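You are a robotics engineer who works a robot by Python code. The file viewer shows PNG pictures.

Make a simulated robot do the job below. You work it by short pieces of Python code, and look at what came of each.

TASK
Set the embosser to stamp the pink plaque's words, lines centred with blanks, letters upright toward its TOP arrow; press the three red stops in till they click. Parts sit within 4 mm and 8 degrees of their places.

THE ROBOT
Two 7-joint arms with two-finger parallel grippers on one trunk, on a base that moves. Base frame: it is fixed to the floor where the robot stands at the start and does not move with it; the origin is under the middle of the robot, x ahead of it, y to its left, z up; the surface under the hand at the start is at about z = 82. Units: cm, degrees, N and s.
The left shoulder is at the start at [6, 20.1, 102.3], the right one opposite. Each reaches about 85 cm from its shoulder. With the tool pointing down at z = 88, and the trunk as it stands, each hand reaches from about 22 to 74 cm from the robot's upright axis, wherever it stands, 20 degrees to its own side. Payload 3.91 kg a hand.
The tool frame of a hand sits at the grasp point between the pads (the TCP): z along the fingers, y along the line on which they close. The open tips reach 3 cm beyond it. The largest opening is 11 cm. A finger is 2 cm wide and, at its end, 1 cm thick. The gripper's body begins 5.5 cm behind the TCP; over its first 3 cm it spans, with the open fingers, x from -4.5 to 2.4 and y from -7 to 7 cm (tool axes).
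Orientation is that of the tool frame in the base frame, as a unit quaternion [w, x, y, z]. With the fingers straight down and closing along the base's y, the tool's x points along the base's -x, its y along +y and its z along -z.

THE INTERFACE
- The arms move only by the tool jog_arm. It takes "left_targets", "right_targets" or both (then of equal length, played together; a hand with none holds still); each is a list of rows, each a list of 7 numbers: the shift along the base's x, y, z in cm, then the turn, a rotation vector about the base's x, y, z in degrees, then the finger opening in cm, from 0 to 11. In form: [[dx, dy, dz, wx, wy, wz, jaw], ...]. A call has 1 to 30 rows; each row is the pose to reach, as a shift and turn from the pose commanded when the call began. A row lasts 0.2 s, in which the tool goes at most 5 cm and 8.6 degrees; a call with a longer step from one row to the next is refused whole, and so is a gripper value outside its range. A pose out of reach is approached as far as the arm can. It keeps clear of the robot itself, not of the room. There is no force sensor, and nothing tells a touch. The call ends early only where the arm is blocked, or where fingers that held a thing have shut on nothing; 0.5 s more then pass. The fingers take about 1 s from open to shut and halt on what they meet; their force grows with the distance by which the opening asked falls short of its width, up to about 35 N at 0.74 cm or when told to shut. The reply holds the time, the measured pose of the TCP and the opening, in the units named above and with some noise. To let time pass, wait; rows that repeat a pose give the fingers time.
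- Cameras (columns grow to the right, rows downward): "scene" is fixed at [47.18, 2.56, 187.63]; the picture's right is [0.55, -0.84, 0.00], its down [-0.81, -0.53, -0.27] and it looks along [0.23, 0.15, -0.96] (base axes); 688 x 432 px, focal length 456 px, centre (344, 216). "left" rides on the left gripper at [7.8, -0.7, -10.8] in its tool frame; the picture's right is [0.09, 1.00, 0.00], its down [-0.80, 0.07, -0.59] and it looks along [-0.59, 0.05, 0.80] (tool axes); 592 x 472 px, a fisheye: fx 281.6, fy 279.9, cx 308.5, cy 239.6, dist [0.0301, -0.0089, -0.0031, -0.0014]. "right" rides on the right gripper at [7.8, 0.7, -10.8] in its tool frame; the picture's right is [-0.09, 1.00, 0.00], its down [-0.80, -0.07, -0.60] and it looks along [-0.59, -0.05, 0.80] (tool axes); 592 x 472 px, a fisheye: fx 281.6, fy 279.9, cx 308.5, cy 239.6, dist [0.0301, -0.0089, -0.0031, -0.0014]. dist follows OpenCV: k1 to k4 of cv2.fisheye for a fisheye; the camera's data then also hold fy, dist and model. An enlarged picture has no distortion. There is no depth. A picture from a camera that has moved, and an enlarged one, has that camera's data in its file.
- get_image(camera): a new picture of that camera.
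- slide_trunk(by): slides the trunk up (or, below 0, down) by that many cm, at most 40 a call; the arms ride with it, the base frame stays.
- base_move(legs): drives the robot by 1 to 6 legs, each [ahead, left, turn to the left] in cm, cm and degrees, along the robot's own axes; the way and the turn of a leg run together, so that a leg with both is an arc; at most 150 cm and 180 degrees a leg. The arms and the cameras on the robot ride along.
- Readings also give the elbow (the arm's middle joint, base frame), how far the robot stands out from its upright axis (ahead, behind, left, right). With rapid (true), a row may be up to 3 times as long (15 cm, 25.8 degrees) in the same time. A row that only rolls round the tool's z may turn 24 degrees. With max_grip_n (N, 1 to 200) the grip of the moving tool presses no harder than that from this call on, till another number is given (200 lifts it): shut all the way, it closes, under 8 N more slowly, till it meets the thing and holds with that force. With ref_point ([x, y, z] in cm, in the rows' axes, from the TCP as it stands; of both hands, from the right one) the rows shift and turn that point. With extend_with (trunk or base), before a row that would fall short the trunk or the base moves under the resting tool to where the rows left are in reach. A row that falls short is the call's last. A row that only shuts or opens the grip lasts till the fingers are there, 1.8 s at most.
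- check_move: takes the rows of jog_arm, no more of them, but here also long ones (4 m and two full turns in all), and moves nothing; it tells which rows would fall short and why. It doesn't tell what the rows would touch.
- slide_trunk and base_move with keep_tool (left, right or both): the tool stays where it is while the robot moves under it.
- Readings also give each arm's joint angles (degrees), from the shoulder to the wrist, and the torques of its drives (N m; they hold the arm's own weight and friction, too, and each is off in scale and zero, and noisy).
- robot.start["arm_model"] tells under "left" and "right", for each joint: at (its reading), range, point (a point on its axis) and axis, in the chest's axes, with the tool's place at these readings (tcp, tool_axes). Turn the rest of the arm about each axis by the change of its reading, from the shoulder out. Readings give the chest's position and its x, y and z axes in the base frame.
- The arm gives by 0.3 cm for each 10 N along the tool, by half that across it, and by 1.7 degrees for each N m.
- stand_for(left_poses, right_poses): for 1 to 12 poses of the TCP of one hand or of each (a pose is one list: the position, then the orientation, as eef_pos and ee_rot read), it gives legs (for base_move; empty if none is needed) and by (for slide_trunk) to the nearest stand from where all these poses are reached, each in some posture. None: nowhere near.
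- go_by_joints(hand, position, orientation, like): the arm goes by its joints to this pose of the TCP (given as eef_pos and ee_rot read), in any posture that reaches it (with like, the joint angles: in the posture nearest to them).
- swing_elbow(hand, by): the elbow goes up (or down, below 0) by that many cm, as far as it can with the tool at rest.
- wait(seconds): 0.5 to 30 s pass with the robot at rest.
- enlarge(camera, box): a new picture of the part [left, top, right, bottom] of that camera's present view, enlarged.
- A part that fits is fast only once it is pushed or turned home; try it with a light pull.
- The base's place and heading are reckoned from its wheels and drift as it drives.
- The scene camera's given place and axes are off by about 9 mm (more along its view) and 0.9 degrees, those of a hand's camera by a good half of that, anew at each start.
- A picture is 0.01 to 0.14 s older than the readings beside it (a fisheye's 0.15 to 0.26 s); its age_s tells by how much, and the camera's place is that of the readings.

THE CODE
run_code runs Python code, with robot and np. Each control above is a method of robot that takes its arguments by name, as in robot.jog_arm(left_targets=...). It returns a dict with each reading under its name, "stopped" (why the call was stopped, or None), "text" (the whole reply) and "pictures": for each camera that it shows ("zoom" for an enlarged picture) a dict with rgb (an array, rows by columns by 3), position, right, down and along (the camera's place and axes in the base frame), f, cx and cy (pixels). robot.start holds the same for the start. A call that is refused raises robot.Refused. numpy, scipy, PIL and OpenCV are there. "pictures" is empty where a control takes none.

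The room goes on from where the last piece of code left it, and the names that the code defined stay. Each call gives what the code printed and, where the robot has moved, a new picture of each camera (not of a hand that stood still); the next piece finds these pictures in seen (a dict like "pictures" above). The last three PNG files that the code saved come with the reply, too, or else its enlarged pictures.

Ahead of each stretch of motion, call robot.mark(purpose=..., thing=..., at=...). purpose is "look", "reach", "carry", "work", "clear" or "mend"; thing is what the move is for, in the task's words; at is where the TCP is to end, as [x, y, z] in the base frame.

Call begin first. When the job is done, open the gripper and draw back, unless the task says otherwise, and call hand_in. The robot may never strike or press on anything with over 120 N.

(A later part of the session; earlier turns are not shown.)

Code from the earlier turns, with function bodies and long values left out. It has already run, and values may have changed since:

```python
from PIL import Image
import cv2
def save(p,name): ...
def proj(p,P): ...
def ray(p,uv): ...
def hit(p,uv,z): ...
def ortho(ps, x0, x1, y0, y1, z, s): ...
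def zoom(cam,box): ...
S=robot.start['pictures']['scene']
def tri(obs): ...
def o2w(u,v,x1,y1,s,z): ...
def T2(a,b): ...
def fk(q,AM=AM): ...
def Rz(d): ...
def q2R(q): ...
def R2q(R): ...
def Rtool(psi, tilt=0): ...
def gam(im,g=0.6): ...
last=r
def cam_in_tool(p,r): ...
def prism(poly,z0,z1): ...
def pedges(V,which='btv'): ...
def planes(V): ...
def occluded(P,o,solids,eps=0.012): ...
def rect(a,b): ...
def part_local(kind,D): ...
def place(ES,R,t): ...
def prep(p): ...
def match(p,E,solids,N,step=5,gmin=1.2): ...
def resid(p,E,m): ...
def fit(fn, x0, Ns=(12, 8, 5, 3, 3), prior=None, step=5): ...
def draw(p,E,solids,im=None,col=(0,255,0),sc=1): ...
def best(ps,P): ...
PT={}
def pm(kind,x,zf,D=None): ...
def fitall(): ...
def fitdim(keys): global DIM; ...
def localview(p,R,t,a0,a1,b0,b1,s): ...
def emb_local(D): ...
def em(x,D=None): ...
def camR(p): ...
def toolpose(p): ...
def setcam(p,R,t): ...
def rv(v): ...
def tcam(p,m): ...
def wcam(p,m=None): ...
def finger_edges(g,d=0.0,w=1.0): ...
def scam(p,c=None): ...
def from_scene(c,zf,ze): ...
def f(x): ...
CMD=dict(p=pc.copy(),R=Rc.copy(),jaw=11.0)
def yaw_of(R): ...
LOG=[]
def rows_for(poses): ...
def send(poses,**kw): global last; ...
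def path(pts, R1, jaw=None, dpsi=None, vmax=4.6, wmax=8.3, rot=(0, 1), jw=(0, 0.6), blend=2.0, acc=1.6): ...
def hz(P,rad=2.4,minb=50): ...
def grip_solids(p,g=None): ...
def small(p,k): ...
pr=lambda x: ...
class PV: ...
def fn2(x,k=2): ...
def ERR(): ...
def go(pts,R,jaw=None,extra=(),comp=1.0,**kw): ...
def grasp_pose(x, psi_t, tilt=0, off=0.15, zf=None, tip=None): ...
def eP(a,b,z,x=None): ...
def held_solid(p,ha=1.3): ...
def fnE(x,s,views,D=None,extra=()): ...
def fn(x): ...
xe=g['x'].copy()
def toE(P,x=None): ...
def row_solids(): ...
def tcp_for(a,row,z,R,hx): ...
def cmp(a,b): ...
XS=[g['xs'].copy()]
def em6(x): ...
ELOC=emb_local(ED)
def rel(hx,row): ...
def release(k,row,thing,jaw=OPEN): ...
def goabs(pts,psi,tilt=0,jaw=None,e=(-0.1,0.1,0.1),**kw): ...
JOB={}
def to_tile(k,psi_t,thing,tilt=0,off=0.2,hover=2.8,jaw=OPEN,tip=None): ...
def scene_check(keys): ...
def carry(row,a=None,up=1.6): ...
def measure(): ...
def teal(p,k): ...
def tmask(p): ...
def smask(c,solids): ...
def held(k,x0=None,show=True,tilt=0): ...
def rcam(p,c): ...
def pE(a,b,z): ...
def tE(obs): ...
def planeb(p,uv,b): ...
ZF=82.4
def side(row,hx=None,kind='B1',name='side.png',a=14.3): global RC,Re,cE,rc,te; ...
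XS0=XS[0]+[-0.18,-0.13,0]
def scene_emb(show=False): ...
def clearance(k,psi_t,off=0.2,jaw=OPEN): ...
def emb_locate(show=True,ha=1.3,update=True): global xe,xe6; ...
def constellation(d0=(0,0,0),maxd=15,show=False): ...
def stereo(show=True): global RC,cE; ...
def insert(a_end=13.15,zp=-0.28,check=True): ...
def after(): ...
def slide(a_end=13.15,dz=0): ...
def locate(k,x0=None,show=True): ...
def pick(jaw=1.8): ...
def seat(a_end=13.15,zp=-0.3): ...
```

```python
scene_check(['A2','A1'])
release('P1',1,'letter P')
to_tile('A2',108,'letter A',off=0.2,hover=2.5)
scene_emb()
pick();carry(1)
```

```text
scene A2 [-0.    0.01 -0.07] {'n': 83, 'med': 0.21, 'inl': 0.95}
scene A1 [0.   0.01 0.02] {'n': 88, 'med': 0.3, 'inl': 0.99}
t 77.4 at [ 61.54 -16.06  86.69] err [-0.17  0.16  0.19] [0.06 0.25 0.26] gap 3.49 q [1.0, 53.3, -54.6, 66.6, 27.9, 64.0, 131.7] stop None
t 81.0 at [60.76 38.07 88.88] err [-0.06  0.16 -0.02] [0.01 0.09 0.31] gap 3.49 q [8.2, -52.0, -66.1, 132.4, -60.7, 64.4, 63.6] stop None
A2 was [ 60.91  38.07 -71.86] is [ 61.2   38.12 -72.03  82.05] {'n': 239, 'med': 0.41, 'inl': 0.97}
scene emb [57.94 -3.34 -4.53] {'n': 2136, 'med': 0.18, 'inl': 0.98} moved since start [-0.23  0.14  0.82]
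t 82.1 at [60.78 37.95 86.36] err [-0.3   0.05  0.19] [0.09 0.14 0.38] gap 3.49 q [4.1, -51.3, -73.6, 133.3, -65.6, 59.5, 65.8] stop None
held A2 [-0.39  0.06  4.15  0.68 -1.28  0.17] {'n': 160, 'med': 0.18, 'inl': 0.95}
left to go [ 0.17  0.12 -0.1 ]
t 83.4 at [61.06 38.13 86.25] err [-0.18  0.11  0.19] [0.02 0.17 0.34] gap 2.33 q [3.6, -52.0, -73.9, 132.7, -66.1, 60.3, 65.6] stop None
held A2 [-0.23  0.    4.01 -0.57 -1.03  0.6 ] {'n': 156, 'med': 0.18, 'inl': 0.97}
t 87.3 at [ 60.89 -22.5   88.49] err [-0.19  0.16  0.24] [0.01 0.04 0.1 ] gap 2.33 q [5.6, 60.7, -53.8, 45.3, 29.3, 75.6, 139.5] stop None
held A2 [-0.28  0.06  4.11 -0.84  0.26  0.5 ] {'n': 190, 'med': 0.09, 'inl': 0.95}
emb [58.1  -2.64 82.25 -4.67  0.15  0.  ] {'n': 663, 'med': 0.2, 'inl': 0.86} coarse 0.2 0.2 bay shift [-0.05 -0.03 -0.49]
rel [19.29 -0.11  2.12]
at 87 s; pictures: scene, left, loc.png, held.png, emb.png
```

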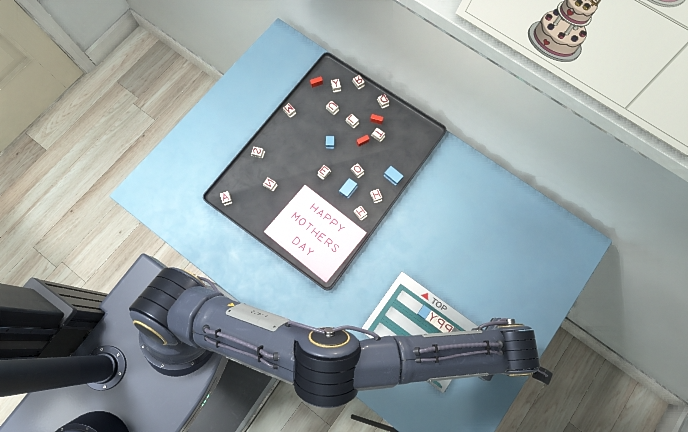

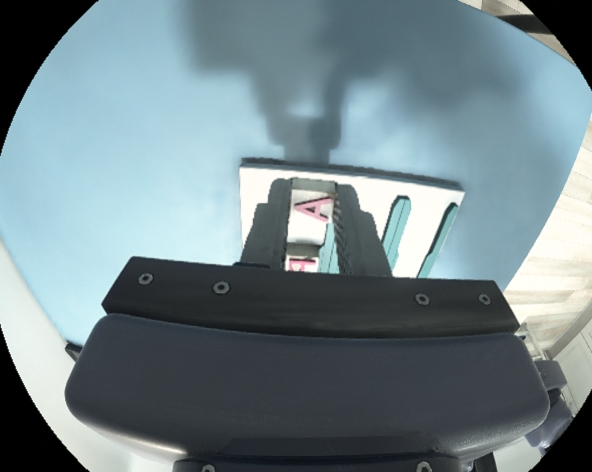

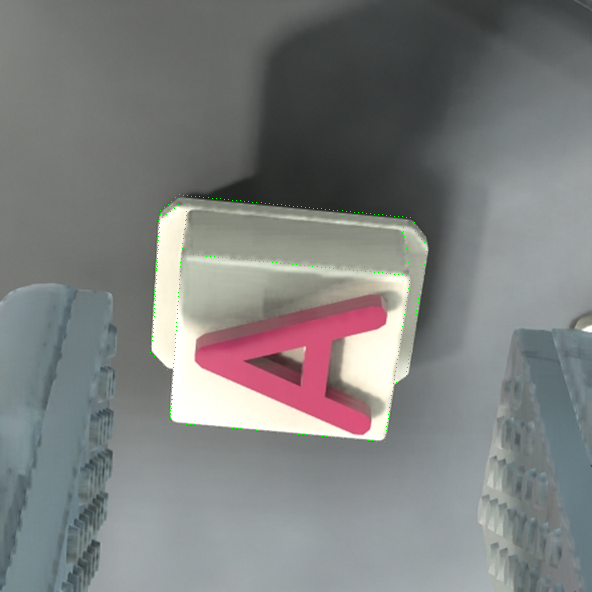

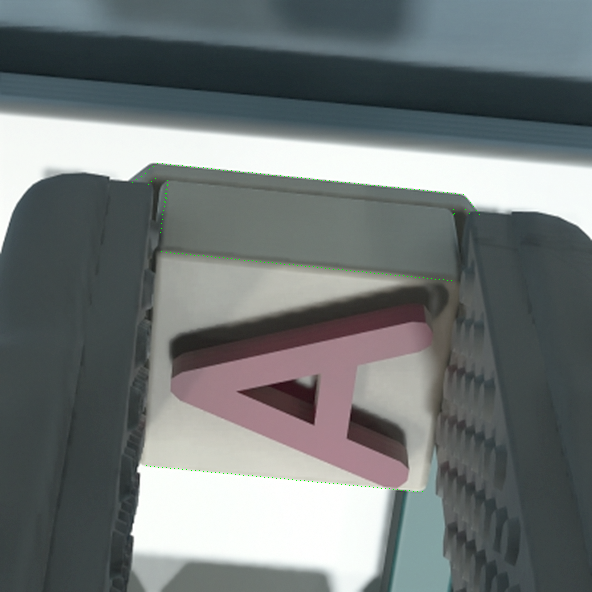

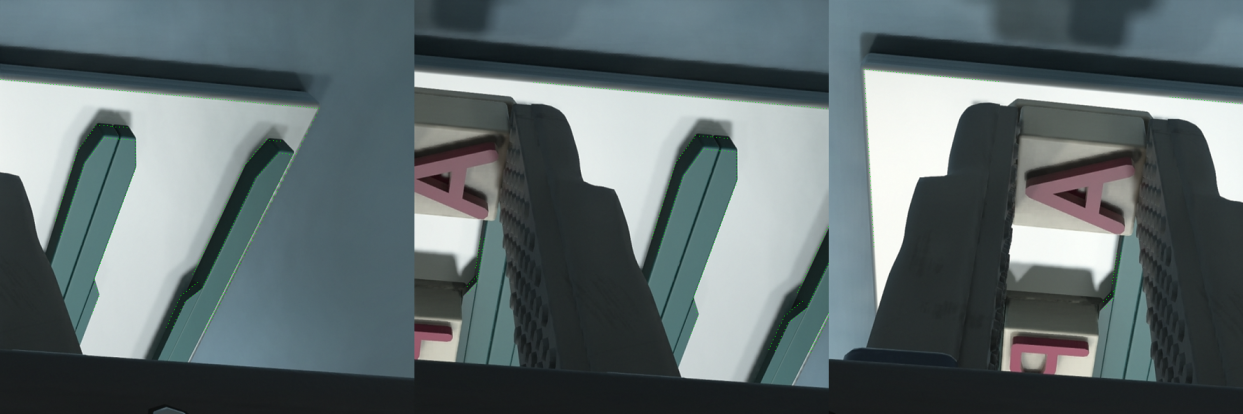

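```python
p=robot.get_image(camera='left')['pictures']['left'];print(toolpose(p)[1],CMD['act'][1],CMD['p'],last['left_eef_pos'],last['chest position'],LOG[-7]['r']['chest position'])
measure();side(1,None,a=18)
```

```text
[ 60.892 -22.5    88.491] [ 60.892 -22.5    88.491] [ 61.077 -22.665  88.249] [61.06, -22.49, 88.53] [16.21, 38.62, 102.2] [16.22, 38.66, 102.34]
held A2 [-0.28  0.06  4.11 -0.83  0.25  0.51] {'n': 189, 'med': 0.08, 'inl': 0.95}
emb [58.1  -2.64 82.24 -4.68  0.18  0.06] {'n': 664, 'med': 0.22, 'inl': 0.85} coarse 0.05 0.0 bay shift [-0. -0. -0.]
rel [19.29 -0.1   2.12]
side [ 0.2   1.02  0.49 -0.25 -0.19  0.28] {'n': 1869, 'med': 0.42, 'inl': 0.73}
at 87 s; pictures: held.png, emb.png, side.png
```

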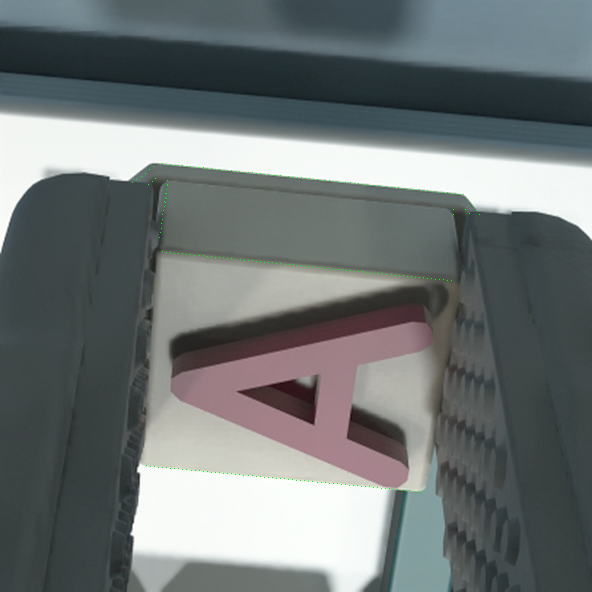

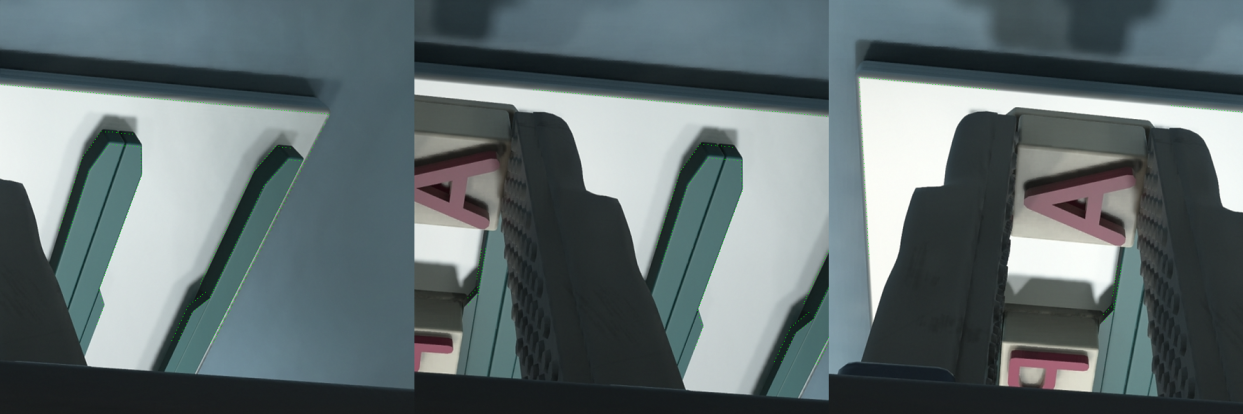

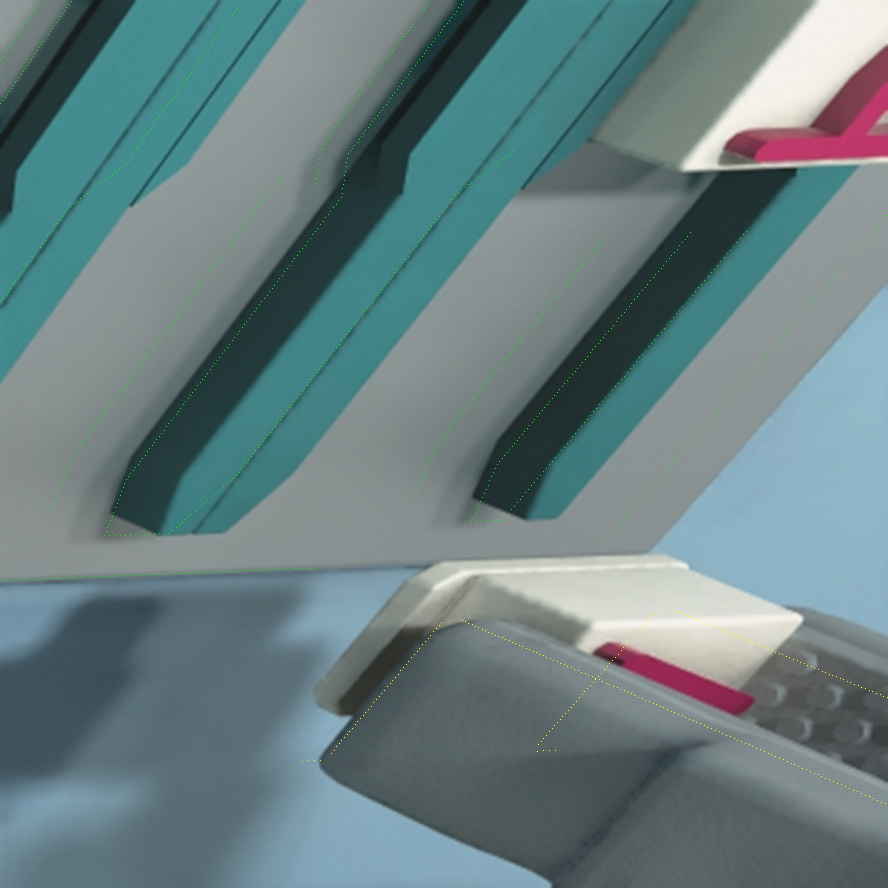

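```python
print(p['age_s'],last['time'],[ (round(LOG[i]['r']['time'],2)) for i in range(-5,0)])
def settle(s=0.5):
    global last
    r=robot.wait(seconds=s);last=r;pic=robot.get_image(camera='left')['pictures']['left'];CMD['pic']=pic;CMD['act']=toolpose(pic)
    print('t',r['time'],CMD['act'][1].round(2),r['left_joint angles'])
settle();measure()
```

```text
0.184 87.3 [77.4, 81.0, 82.1, 83.4, 87.3]
t 87.8 [ 60.89 -22.47  88.51] [5.6, 60.7, -53.8, 45.4, 29.3, 75.6, 139.5]
held A2 [-0.29  0.06  4.13 -0.8   0.24  0.51] {'n': 194, 'med': 0.1, 'inl': 0.95}
emb [58.1  -2.6  82.71 -4.64  0.05  0.08] {'n': 652, 'med': 0.19, 'inl': 0.88} coarse -0.2 -0.2 bay shift [-0.04  0.01  0.46]
rel [19.29 -0.12  1.67]
at 88 s; pictures: scene, held.png, emb.png
```

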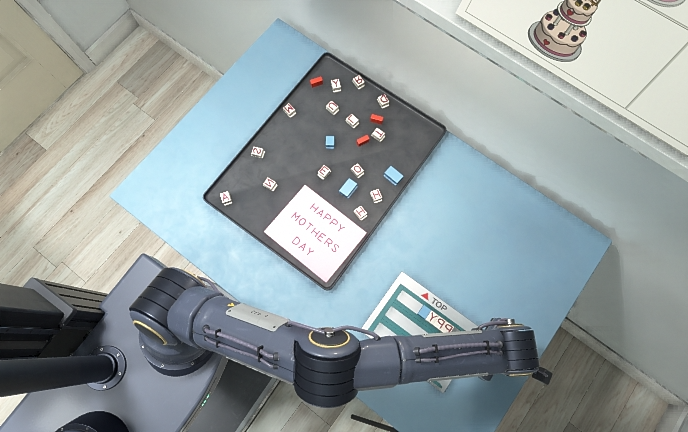

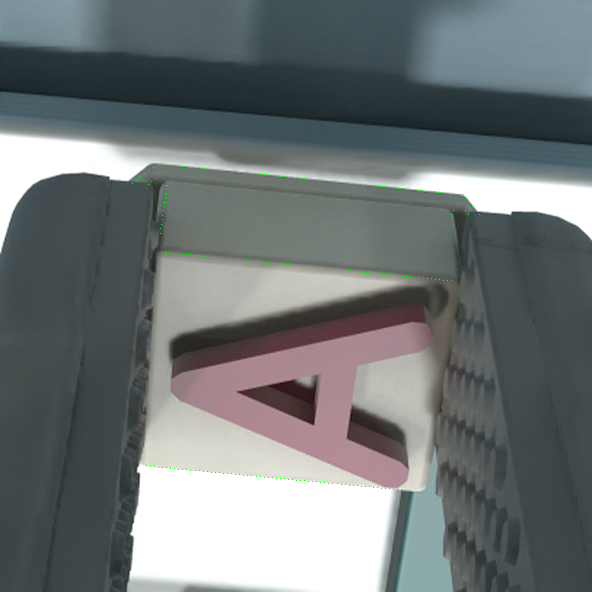

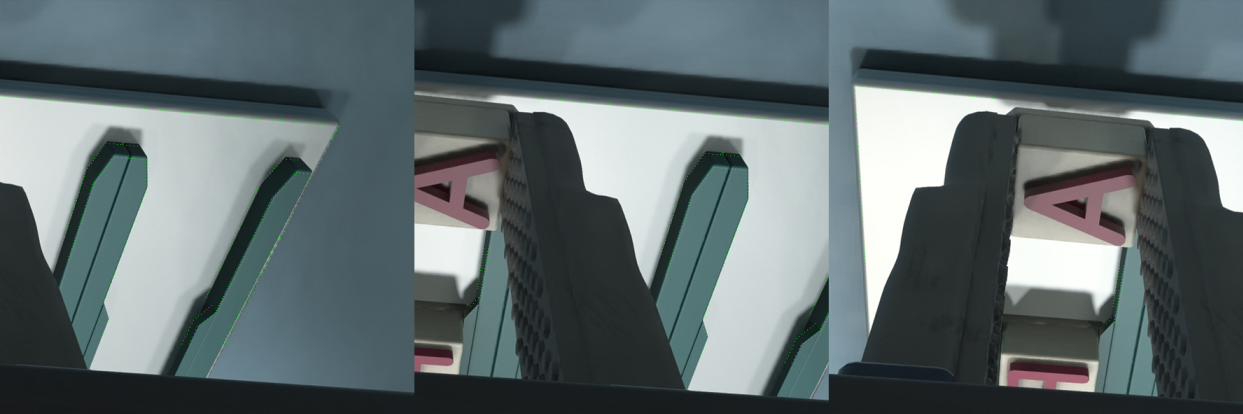

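```python
path0=path
def path(*a,**k):
    ps=path0(*a,**k)
    if len(ps)>=2 and len(ps)<30:
        (p1,R1,j1),(p2,R2,j2)=ps[-2:];ps.insert(-1,(p2+(p1-p2)*0.07,R2,j2))
    return ps
measure0=measure
def measure():
    measure0()
    if abs(xe[2]-82.68)>0.25: settle();measure0()
seat()
```

```text
t 89.8 at [ 61.3  -19.27  86.64] err [-0.18 -0.12  0.36] [-0.21 -0.12  0.2 ] gap 2.33 q [3.0, 57.2, -53.9, 58.1, 28.7, 67.8, 134.9] stop None
emb [58.04 -2.81 82.65 -4.31  0.01 -0.05] {'n': 1005, 'med': 0.24, 'inl': 0.89} coarse 0.3 0.1 bay shift [ 0.22  0.05 -0.05]
END rel [15.89 -0.02 -0.14] [-6.31, -21.89, -2.15, -2.4, -0.13, 0.16, 0.0]
side [-0.47  0.91  0.89 -0.36  0.03  0.61] {'n': 2777, 'med': 0.43, 'inl': 0.85}
t 91.4 at [ 61.4  -16.41  86.7 ] err [-0.28  0.    0.42] [-0.21 -0.14  0.18] gap 2.33 q [1.0, 53.7, -54.6, 66.0, 28.0, 63.9, 132.1] stop None
emb [57.97 -2.72 82.72 -4.44  0.03 -0.01] {'n': 1281, 'med': 0.23, 'inl': 0.92} coarse -0.05 -0.15 bay shift [-0.09 -0.12  0.06]
END rel [13.11 -0.02 -0.15] [-5.91, -20.66, -2.25, -2.15, -0.11, 0.19, -0.01]
side [-0.53  1.    0.92 -0.39 -0.03  0.4 ] {'n': 2820, 'med': 0.42, 'inl': 0.84}
at 91 s; pictures: scene, left, side.png
```

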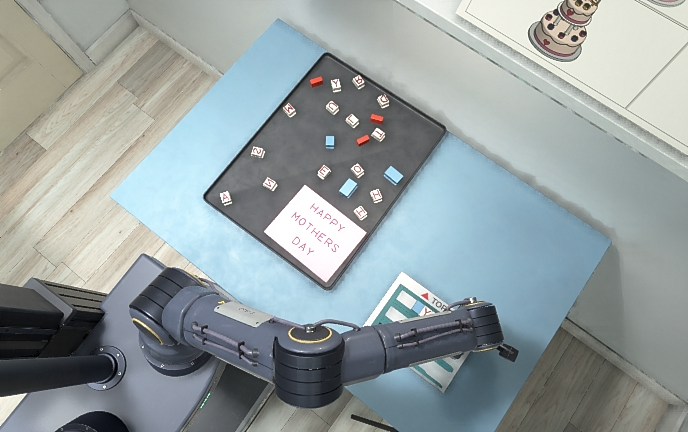

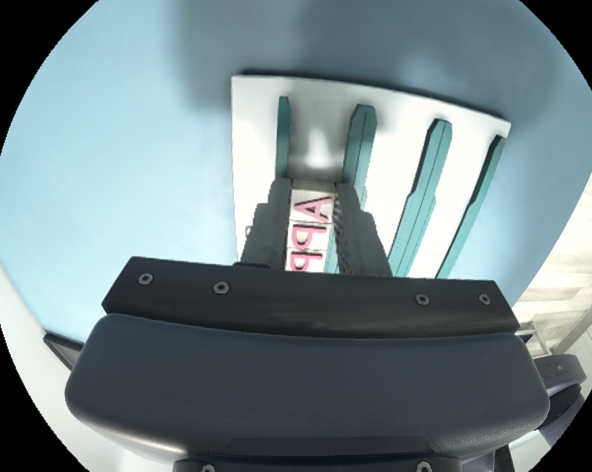

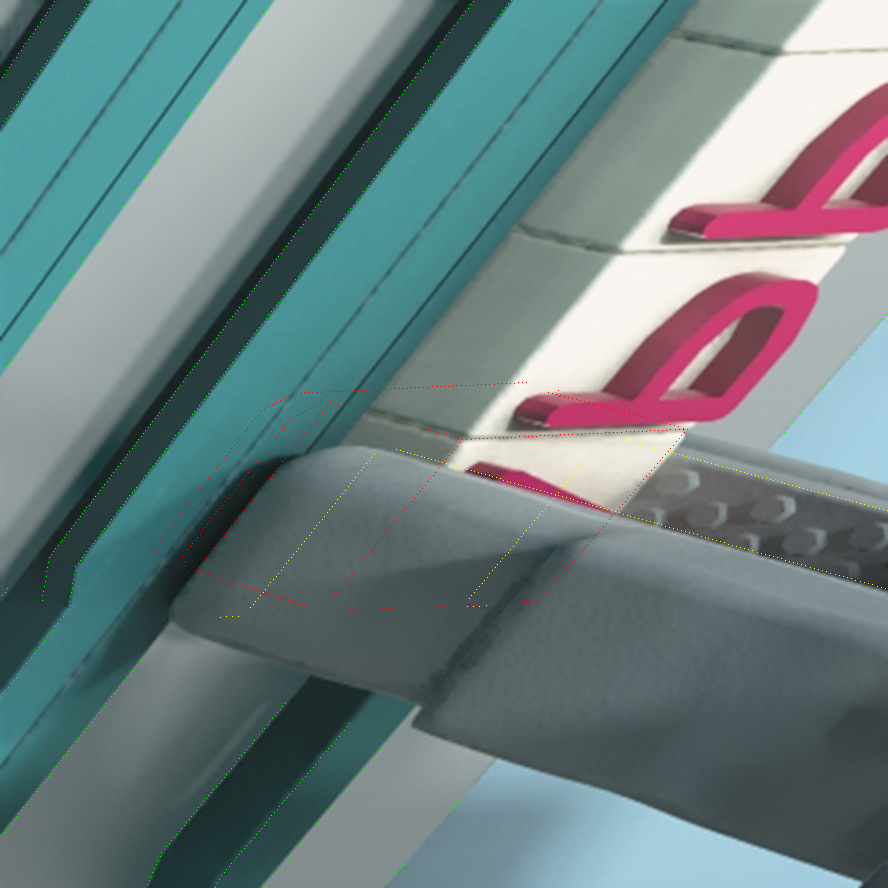

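```python
scene_check(['H2'])
release('A2',1,'letter A')
to_tile('H2',70,'letter H',off=0.2,hover=2.5)
scene_emb()
pick();carry(1)
```

```text
scene H2 [ 0.    0.01 -0.07] {'n': 103, 'med': 0.27, 'inl': 0.99}
t 92.2 at [ 61.62 -16.52  86.5 ] err [-0.07 -0.11  0.23] [0.25 0.02 0.14] gap 3.51 q [1.3, 54.0, -54.4, 65.7, 28.0, 64.3, 132.2] stop None
t 96.0 at [74.42 13.72 89.07] err [0.   0.17 0.17] [-0.03 -0.03 -0.07] gap 3.51 q [33.2, 18.7, -39.2, 97.8, 6.3, 48.6, -0.3] stop None
H2 was [74.13 13.72 69.63] is [74.35 13.84 69.56 82.3 ] {'n': 249, 'med': 0.23, 'inl': 0.8}
scene emb [57.94 -3.34 -4.51] {'n': 2009, 'med': 0.22, 'inl': 0.97} moved since start [-0.22  0.14  0.84]
t 97.5 at [74.36 13.7  86.36] err [-0.17  0.11  0.14] [-0.05 -0.04  0.02] gap 3.51 q [35.8, 22.1, -37.7, 98.6, 9.0, 44.8, -2.5] stop None
held H2 [ 0.13  0.04  4.06  0.72 -1.71  0.31] {'n': 265, 'med': 0.12, 'inl': 0.98}
left to go [ 0.08  0.01 -0.01]
t 98.0 at [74.37 13.86 86.37] err [-0.16  0.27  0.14] [ 0.02  0.06 -0.07] gap 2.31 q [35.9, 22.2, -37.7, 98.4, 9.1, 45.0, -2.5] stop None
held H2 [ 0.18 -0.02  4.06  0.94 -1.84  0.27] {'n': 200, 'med': 0.08, 'inl': 0.98}
t 101.2 at [ 60.85 -22.54  88.35] err [-0.14  0.1   0.07] [-0.04  0.17  0.1 ] gap 2.3 q [16.8, 53.8, -18.1, 45.6, -3.3, 72.7, -27.6] stop None
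held H2 [ 0.11 -0.03  4.24  0.87 -1.45  0.2 ] {'n': 195, 'med': 0.09, 'inl': 0.94}
emb [58.14 -2.7  82.69 -4.6   0.28 -0.  ] {'n': 3331, 'med': 0.16, 'inl': 0.98} coarse -0.05 0.15 bay shift [-0.03  0.12 -0.03]
rel [19.45 -0.18  1.4 ]
at 101 s; pictures: scene, left, loc.png, held.png, emb.png
```

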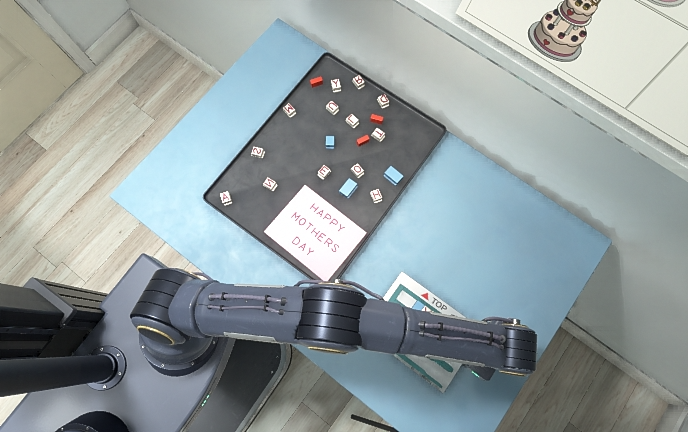

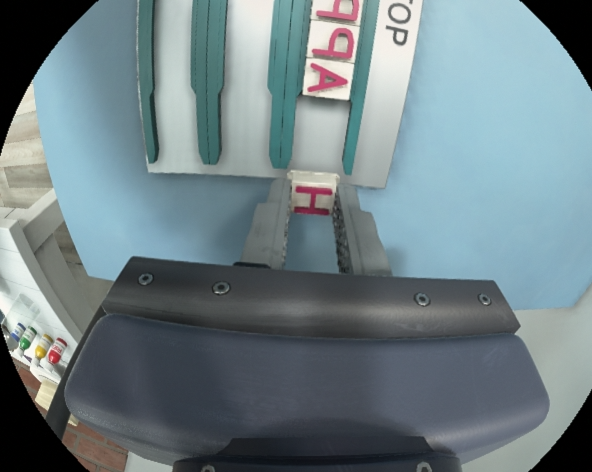

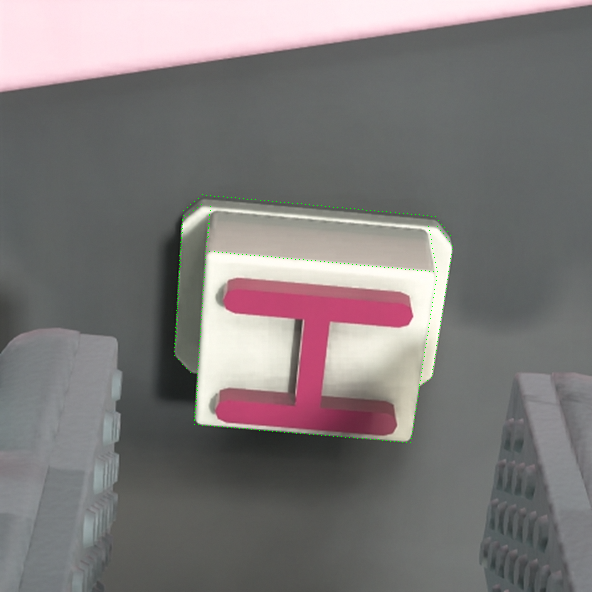

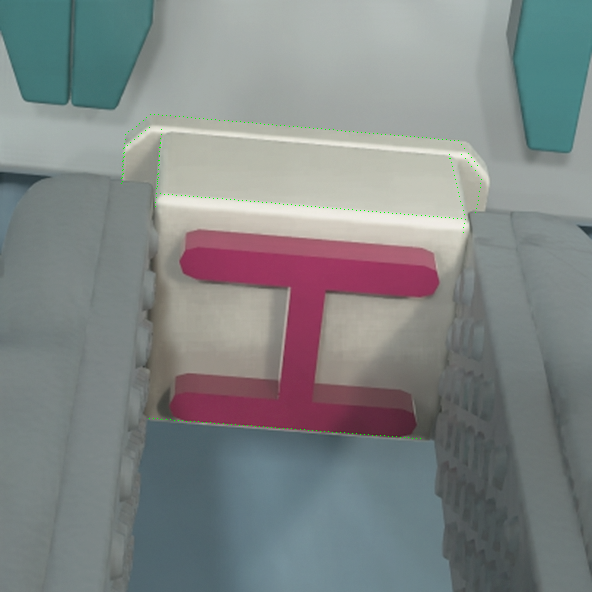

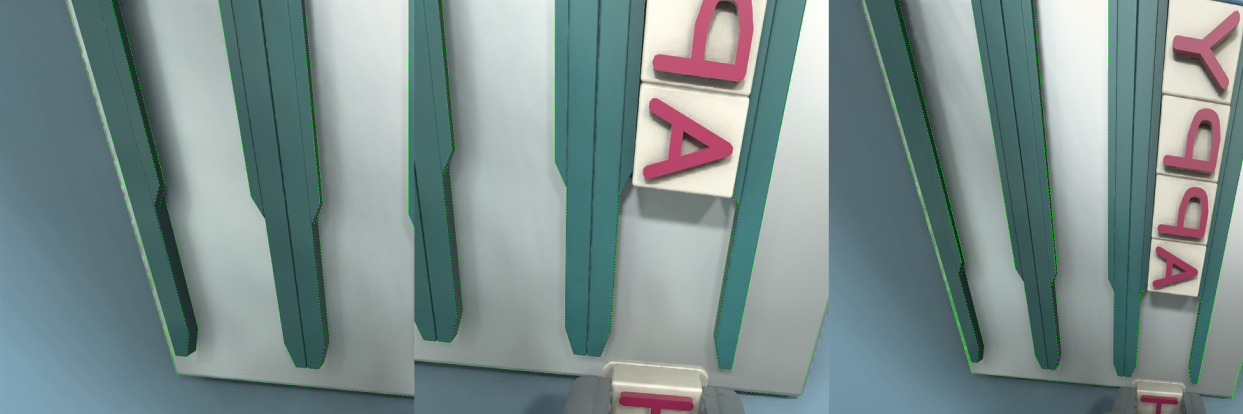

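```python
def blend_xh():
    xh=JOB['xh'].copy();h=JOB['h0']+[-0.05,0,0.12];xh[:3]=(xh[:3]+h)/2;xh[1]=0.01;JOB['xh']=xh
blend_xh();insert(13.1,zp=-0.33)
```

```text
t 103.4 at [ 61.53 -16.36  86.88] err [-0.12 -0.04  0.37] [-0.11  0.34 -0.09] gap 2.3 q [17.2, 44.4, -18.8, 66.0, -4.6, 61.0, -30.1] stop None
emb [58.22 -2.51 82.77 -4.79 -0.06  0.11] {'n': 1980, 'med': 0.26, 'inl': 0.98} coarse -0.2 0.0 bay shift [-0.2   0.01  0.08]
END rel [13.42 -0.01 -0.09] [-4.5, -22.77, -0.49, -3.11, -0.27, 0.19, -0.01]
side [-0.27  1.18  0.99 -0.22  0.02  0.31] {'n': 2680, 'med': 0.4, 'inl': 0.88}
at 103 s; pictures: scene, left, side.png
```

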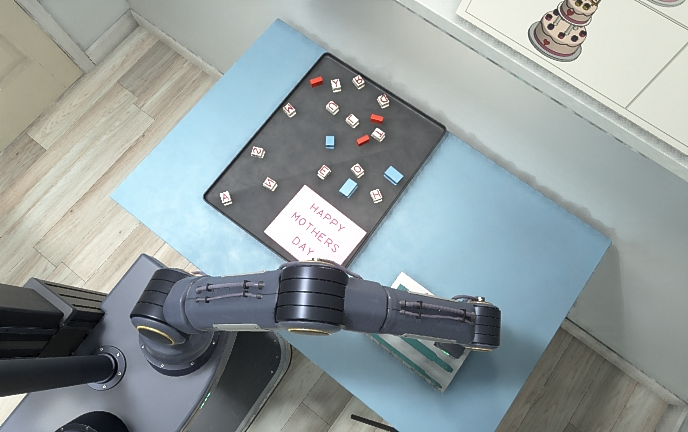

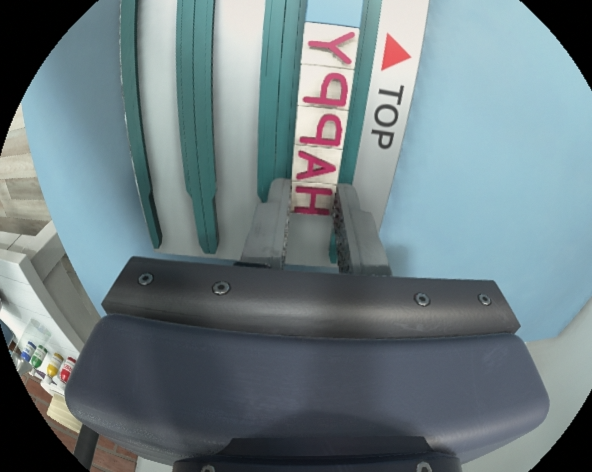

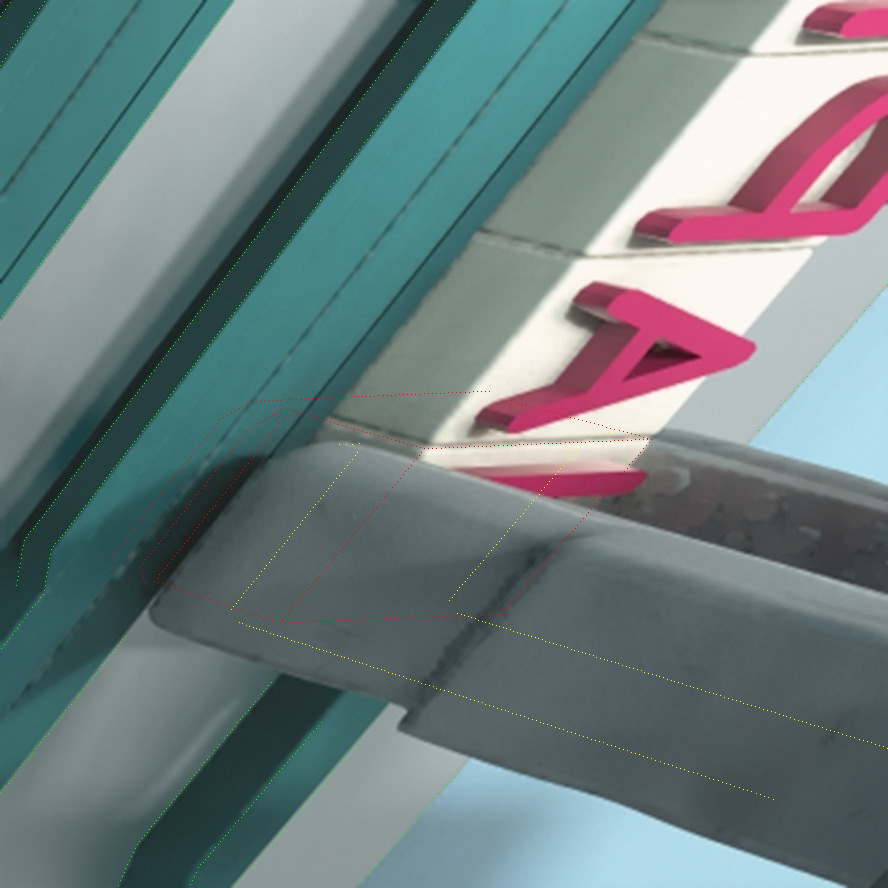

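```python
scene_check(['b1'])
release('H2',1,'letter H')
to_tile('b1',30,'small blank',off=0.25,hover=2.5)
scene_emb()
pick();carry(1)
```

```text
scene b1 [ 0.    0.01 -0.  ] {'n': 86, 'med': 0.23, 'inl': 0.91}
t 104.4 at [ 61.71 -16.25  86.7 ] err [0.05 0.07 0.18] [-0.07  0.4   0.05] gap 3.49 q [17.5, 44.5, -18.7, 65.9, -4.6, 61.1, -30.3] stop None
t 108.3 at [85.79 29.42 89.09] err [-0.14  0.04  0.19] [-0.13  0.1  -0.04] gap 3.49 q [69.5, 26.2, -30.3, 78.9, 17.1, 58.7, -68.6] stop None
b1 was [85.7  29.69 30.27] is [85.73 29.61 30.33 82.29] {'n': 243, 'med': 0.33, 'inl': 0.88}
scene emb [58.02 -2.07 -4.74] {'n': 1772, 'med': 0.24, 'inl': 0.96} moved since start [-0.15  1.41  0.61]
t 109.4 at [85.82 29.46 86.42] err [-0.18  0.11  0.22] [-0.1   0.14 -0.14] gap 3.49 q [70.4, 28.9, -29.3, 79.7, 18.5, 55.5, -69.4] stop None
held b1 [ 0.19  0.04  4.21 -0.27 -1.27  0.05] {'n': 164, 'med': 0.08, 'inl': 0.95}
left to go [ 0.06 -0.03 -0.16]
t 110.7 at [85.87 29.52 86.19] err [-0.19  0.2   0.15] [0.16 0.06 0.18] gap 2.29 q [70.2, 29.2, -29.5, 79.6, 18.4, 55.2, -68.9] stop None
held b1 [ 0.22 -0.02  3.94  1.02 -1.53  0.01] {'n': 204, 'med': 0.12, 'inl': 0.96}
t 114.6 at [ 60.88 -22.66  88.22] err [-0.24 -0.18  0.02] [-0.17  0.02  0.41] gap 2.29 q [16.8, 54.1, -18.2, 45.2, -3.2, 72.7, -27.7] stop None
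held b1 [ 0.2  -0.03  3.98  1.   -1.64 -0.07] {'n': 199, 'med': 0.12, 'inl': 0.95}
emb [58.07 -2.64 82.52 -4.75  0.32  0.09] {'n': 3854, 'med': 0.2, 'inl': 0.95} coarse 0.05 -0.1 bay shift [ 0.14 -0.13 -0.25]
rel [19.53 -0.01  1.7 ]
at 115 s; pictures: scene, left, loc.png, held.png, emb.png
```

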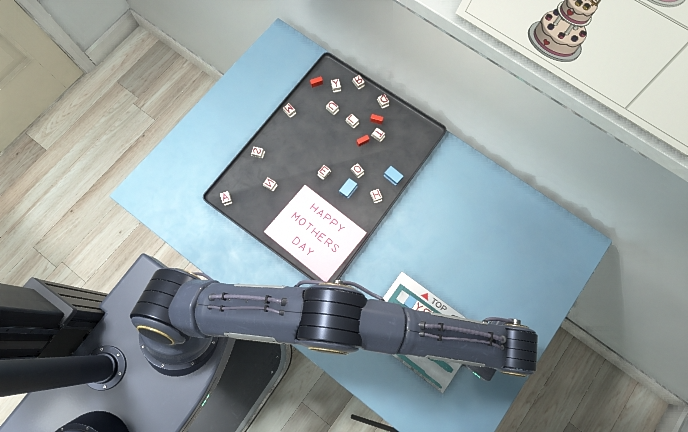

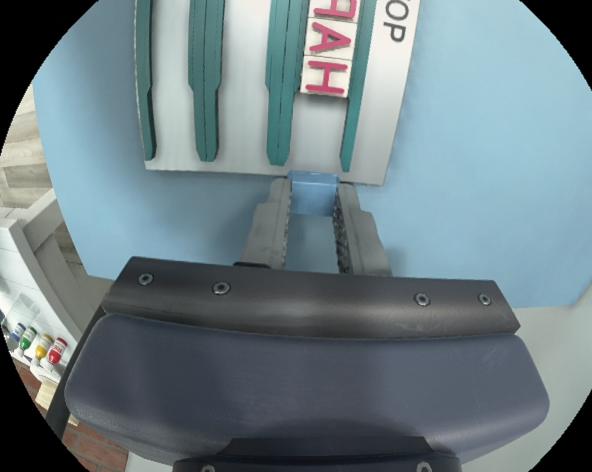

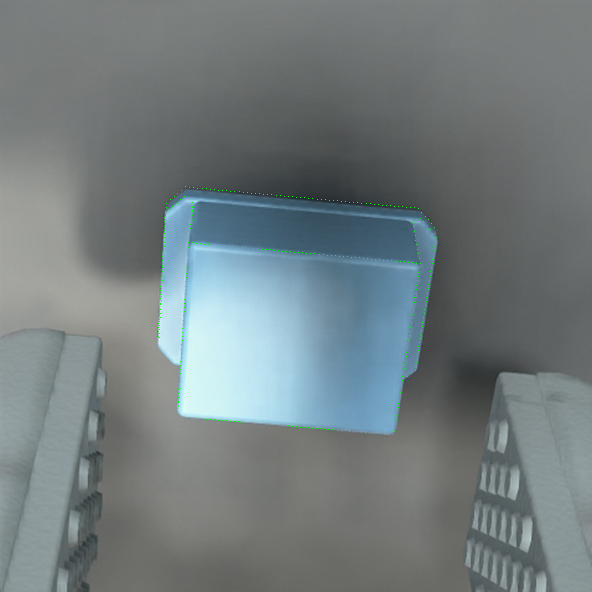

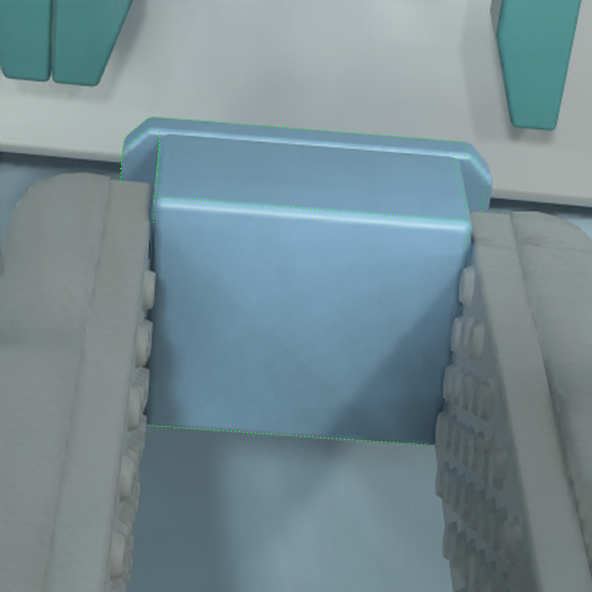

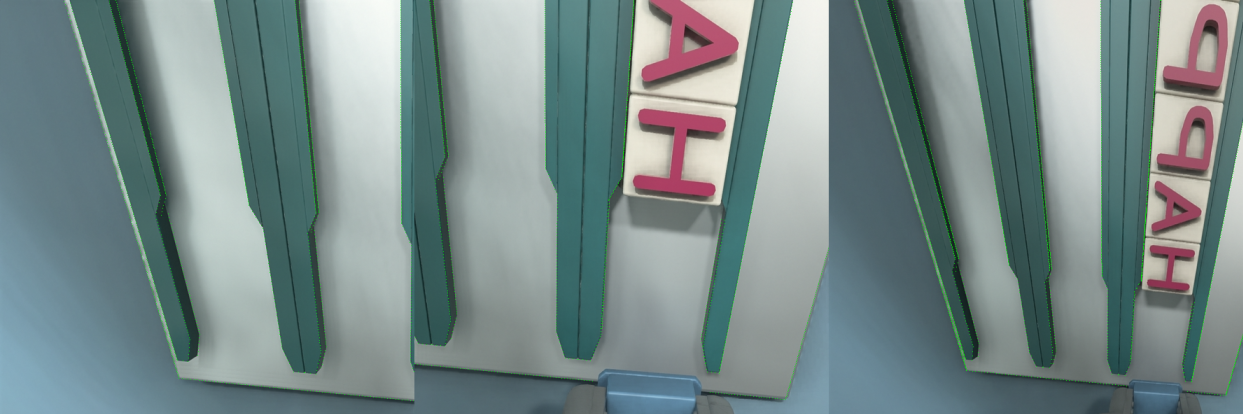

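```python
JOB['xh'][1]=0.01
insert(12.85,zp=-0.2)
```

```text
t 117.5 at [ 61.48 -15.93  86.65] err [-0.17 -0.11  0.34] [-0.4  -0.08  0.25] gap 2.29 q [16.2, 43.7, -20.9, 68.0, -3.2, 59.5, -31.4] stop None
emb [58.04 -2.41 82.68 -4.24  0.37 -0.01] {'n': 1885, 'med': 0.24, 'inl': 0.99} coarse -0.15 0.0 bay shift [-0.22  0.1   0.16]
END rel [13.05 -0.01 -0.05] [-4.94, -21.9, -0.97, -2.09, -0.4, 0.54, 0.04]
side [-0.42  0.89  0.88 -0.43 -0.47  0.36] {'n': 2775, 'med': 0.43, 'inl': 0.87}
at 117 s; pictures: scene, left, side.png
```

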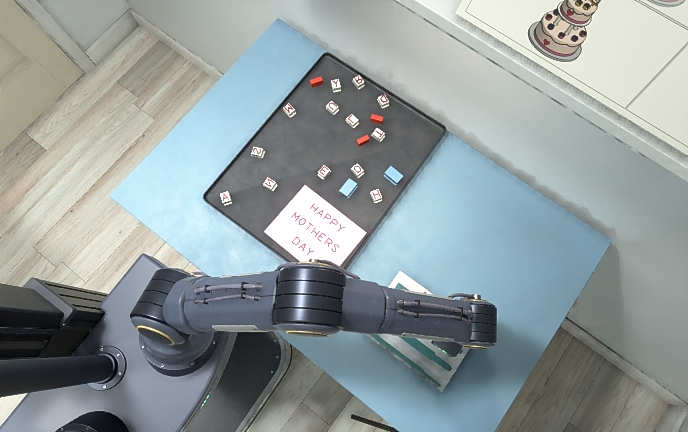

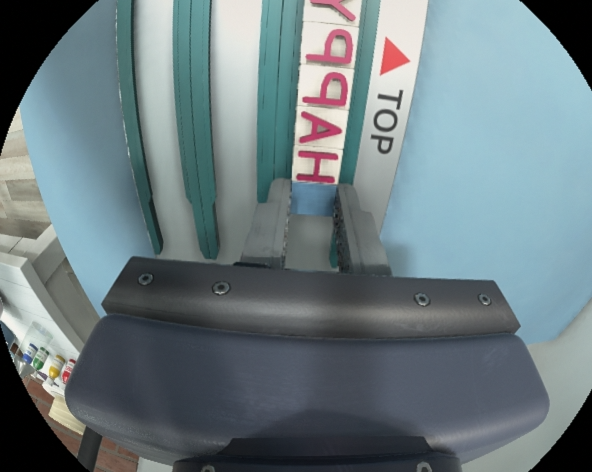

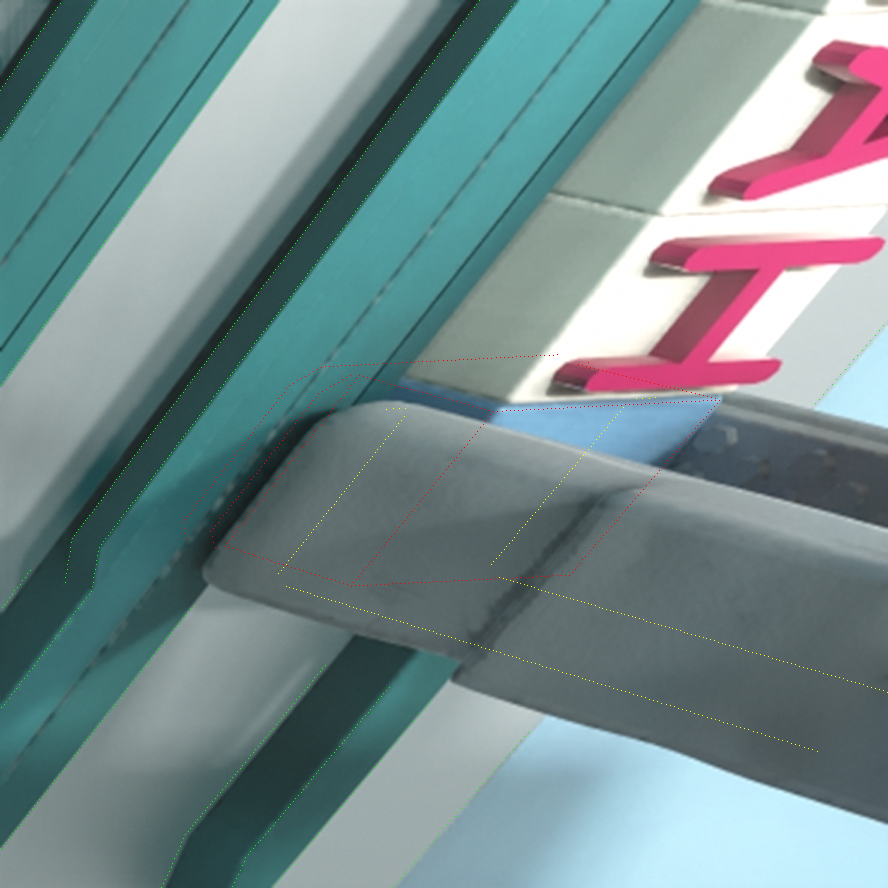

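```python
def scene_emb(show=False):
    c0=proj(scam(S),eP(9,1,0));V=[zoom('scene',[c0[0]+du-57,c0[1]+dv-36,c0[0]+du+57,c0[1]+dv+36]) for dv in (-30,30) for du in (-18,18)]
    best_=None;ex=row_solids()
    def fn(x,s=1):
        E,So=place(ELOC,Rz(x[2]-90),np.r_[x[:2],82.646]);return [(scam(small(p,s) if s>1 else p),E,So+ex) for p in V]
    for da in (0.45,0.7):
        x,q=fit(lambda x:fn(x,2),np.r_[eP(da,-0.05,0)[:2],xe[3]],Ns=(5,3,2),step=5)
        if best_ is None or q['n']*q['inl']>best_[1]:best_=(x,q['n']*q['inl'])
    x,q=fit(fn,best_[0],Ns=(3,2),step=8)
    print('scene emb',x.round(2),q,'moved since start',(x-XS0).round(2));XS.append(x)
    if show:
        Re=Rz(x[2]-90);uv=proj(scam(S),eP(9,0,1.6));z=zoom('scene',[uv[0]-64,uv[1]-50,uv[0]+64,uv[1]+50])
        im=localview(scam(z),Re,np.r_[x[:2],82.646+1.6],-3,21,-8,10,45).copy()
        for a in range(0,17,2):cv2.line(im,(int((a+3)*45),775),(int((a+3)*45),795),(0,0,0))
        Image.fromarray(im).save('state.png')
    return x
scene_check(['S'])
release('b1',1,'small blank')
to_tile('S',108,'letter S',off=0.2,hover=2.5)
x4=JOB['x4'];p=hz([*x4[:2],ZF+1.6],2.2)
im=localview(wcam(p),Rz(x4[2]-90),np.r_[x4[:2],x4[3]+1.9],-1.5,1.5,-1.5,1.5,130)
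p=hz([x4[0],x4[1]+1,ZF+1],5);im2=ortho(wcam(p),x4[0]-4,x4[0]+4,x4[1]-3,x4[1]+5,x4[3]+1.0,390/8).copy()
P,R=grasp_pose(x4,x4[2],0,0.2)
for s in(-1,1):
    Q=np.array([P+R@[a,s*b,3] for a,b in((-1,1.75),(1,1.75),(1,2.75),(-1,2.75))])
    cv2.polylines(im2,[(np.c_[(x4[1]+5-Q[:,1]),(x4[0]+4-Q[:,0])]*390/8).round().astype(np.int32)],True,(0,255,0))
Image.fromarray(np.hstack([im,im[::-1,::-1],cv2.resize(im2,(390,390))])).save('a.png')
scene_emb(True)
```

```text
scene S [-0.    0.01 -0.15] {'n': 80, 'med': 0.31, 'inl': 0.82}
t 118.4 at [ 61.54 -15.71  86.55] err [-0.1   0.11  0.25] [0.06 0.43 0.23] gap 3.5 q [16.5, 44.0, -20.8, 67.5, -3.1, 60.2, -31.6] stop None
t 122.6 at [73.97 43.44 89.05] err [-0.23  0.15  0.15] [-0.22  0.18  0.3 ] gap 3.5 q [66.0, 19.1, -57.2, 103.2, 33.2, 52.5, -25.9] stop None
S was [ 73.91  43.33 108.16] is [ 73.93  43.11 107.95  82.4 ] {'n': 225, 'med': 0.17, 'inl': 0.85}
scene emb [57.89 -2.84 -4.15] {'n': 2053, 'med': 0.2, 'inl': 0.98} moved since start [-0.27  0.64  1.2 ]
at 123 s; pictures: scene, left, loc.png, a.png, state.png
```

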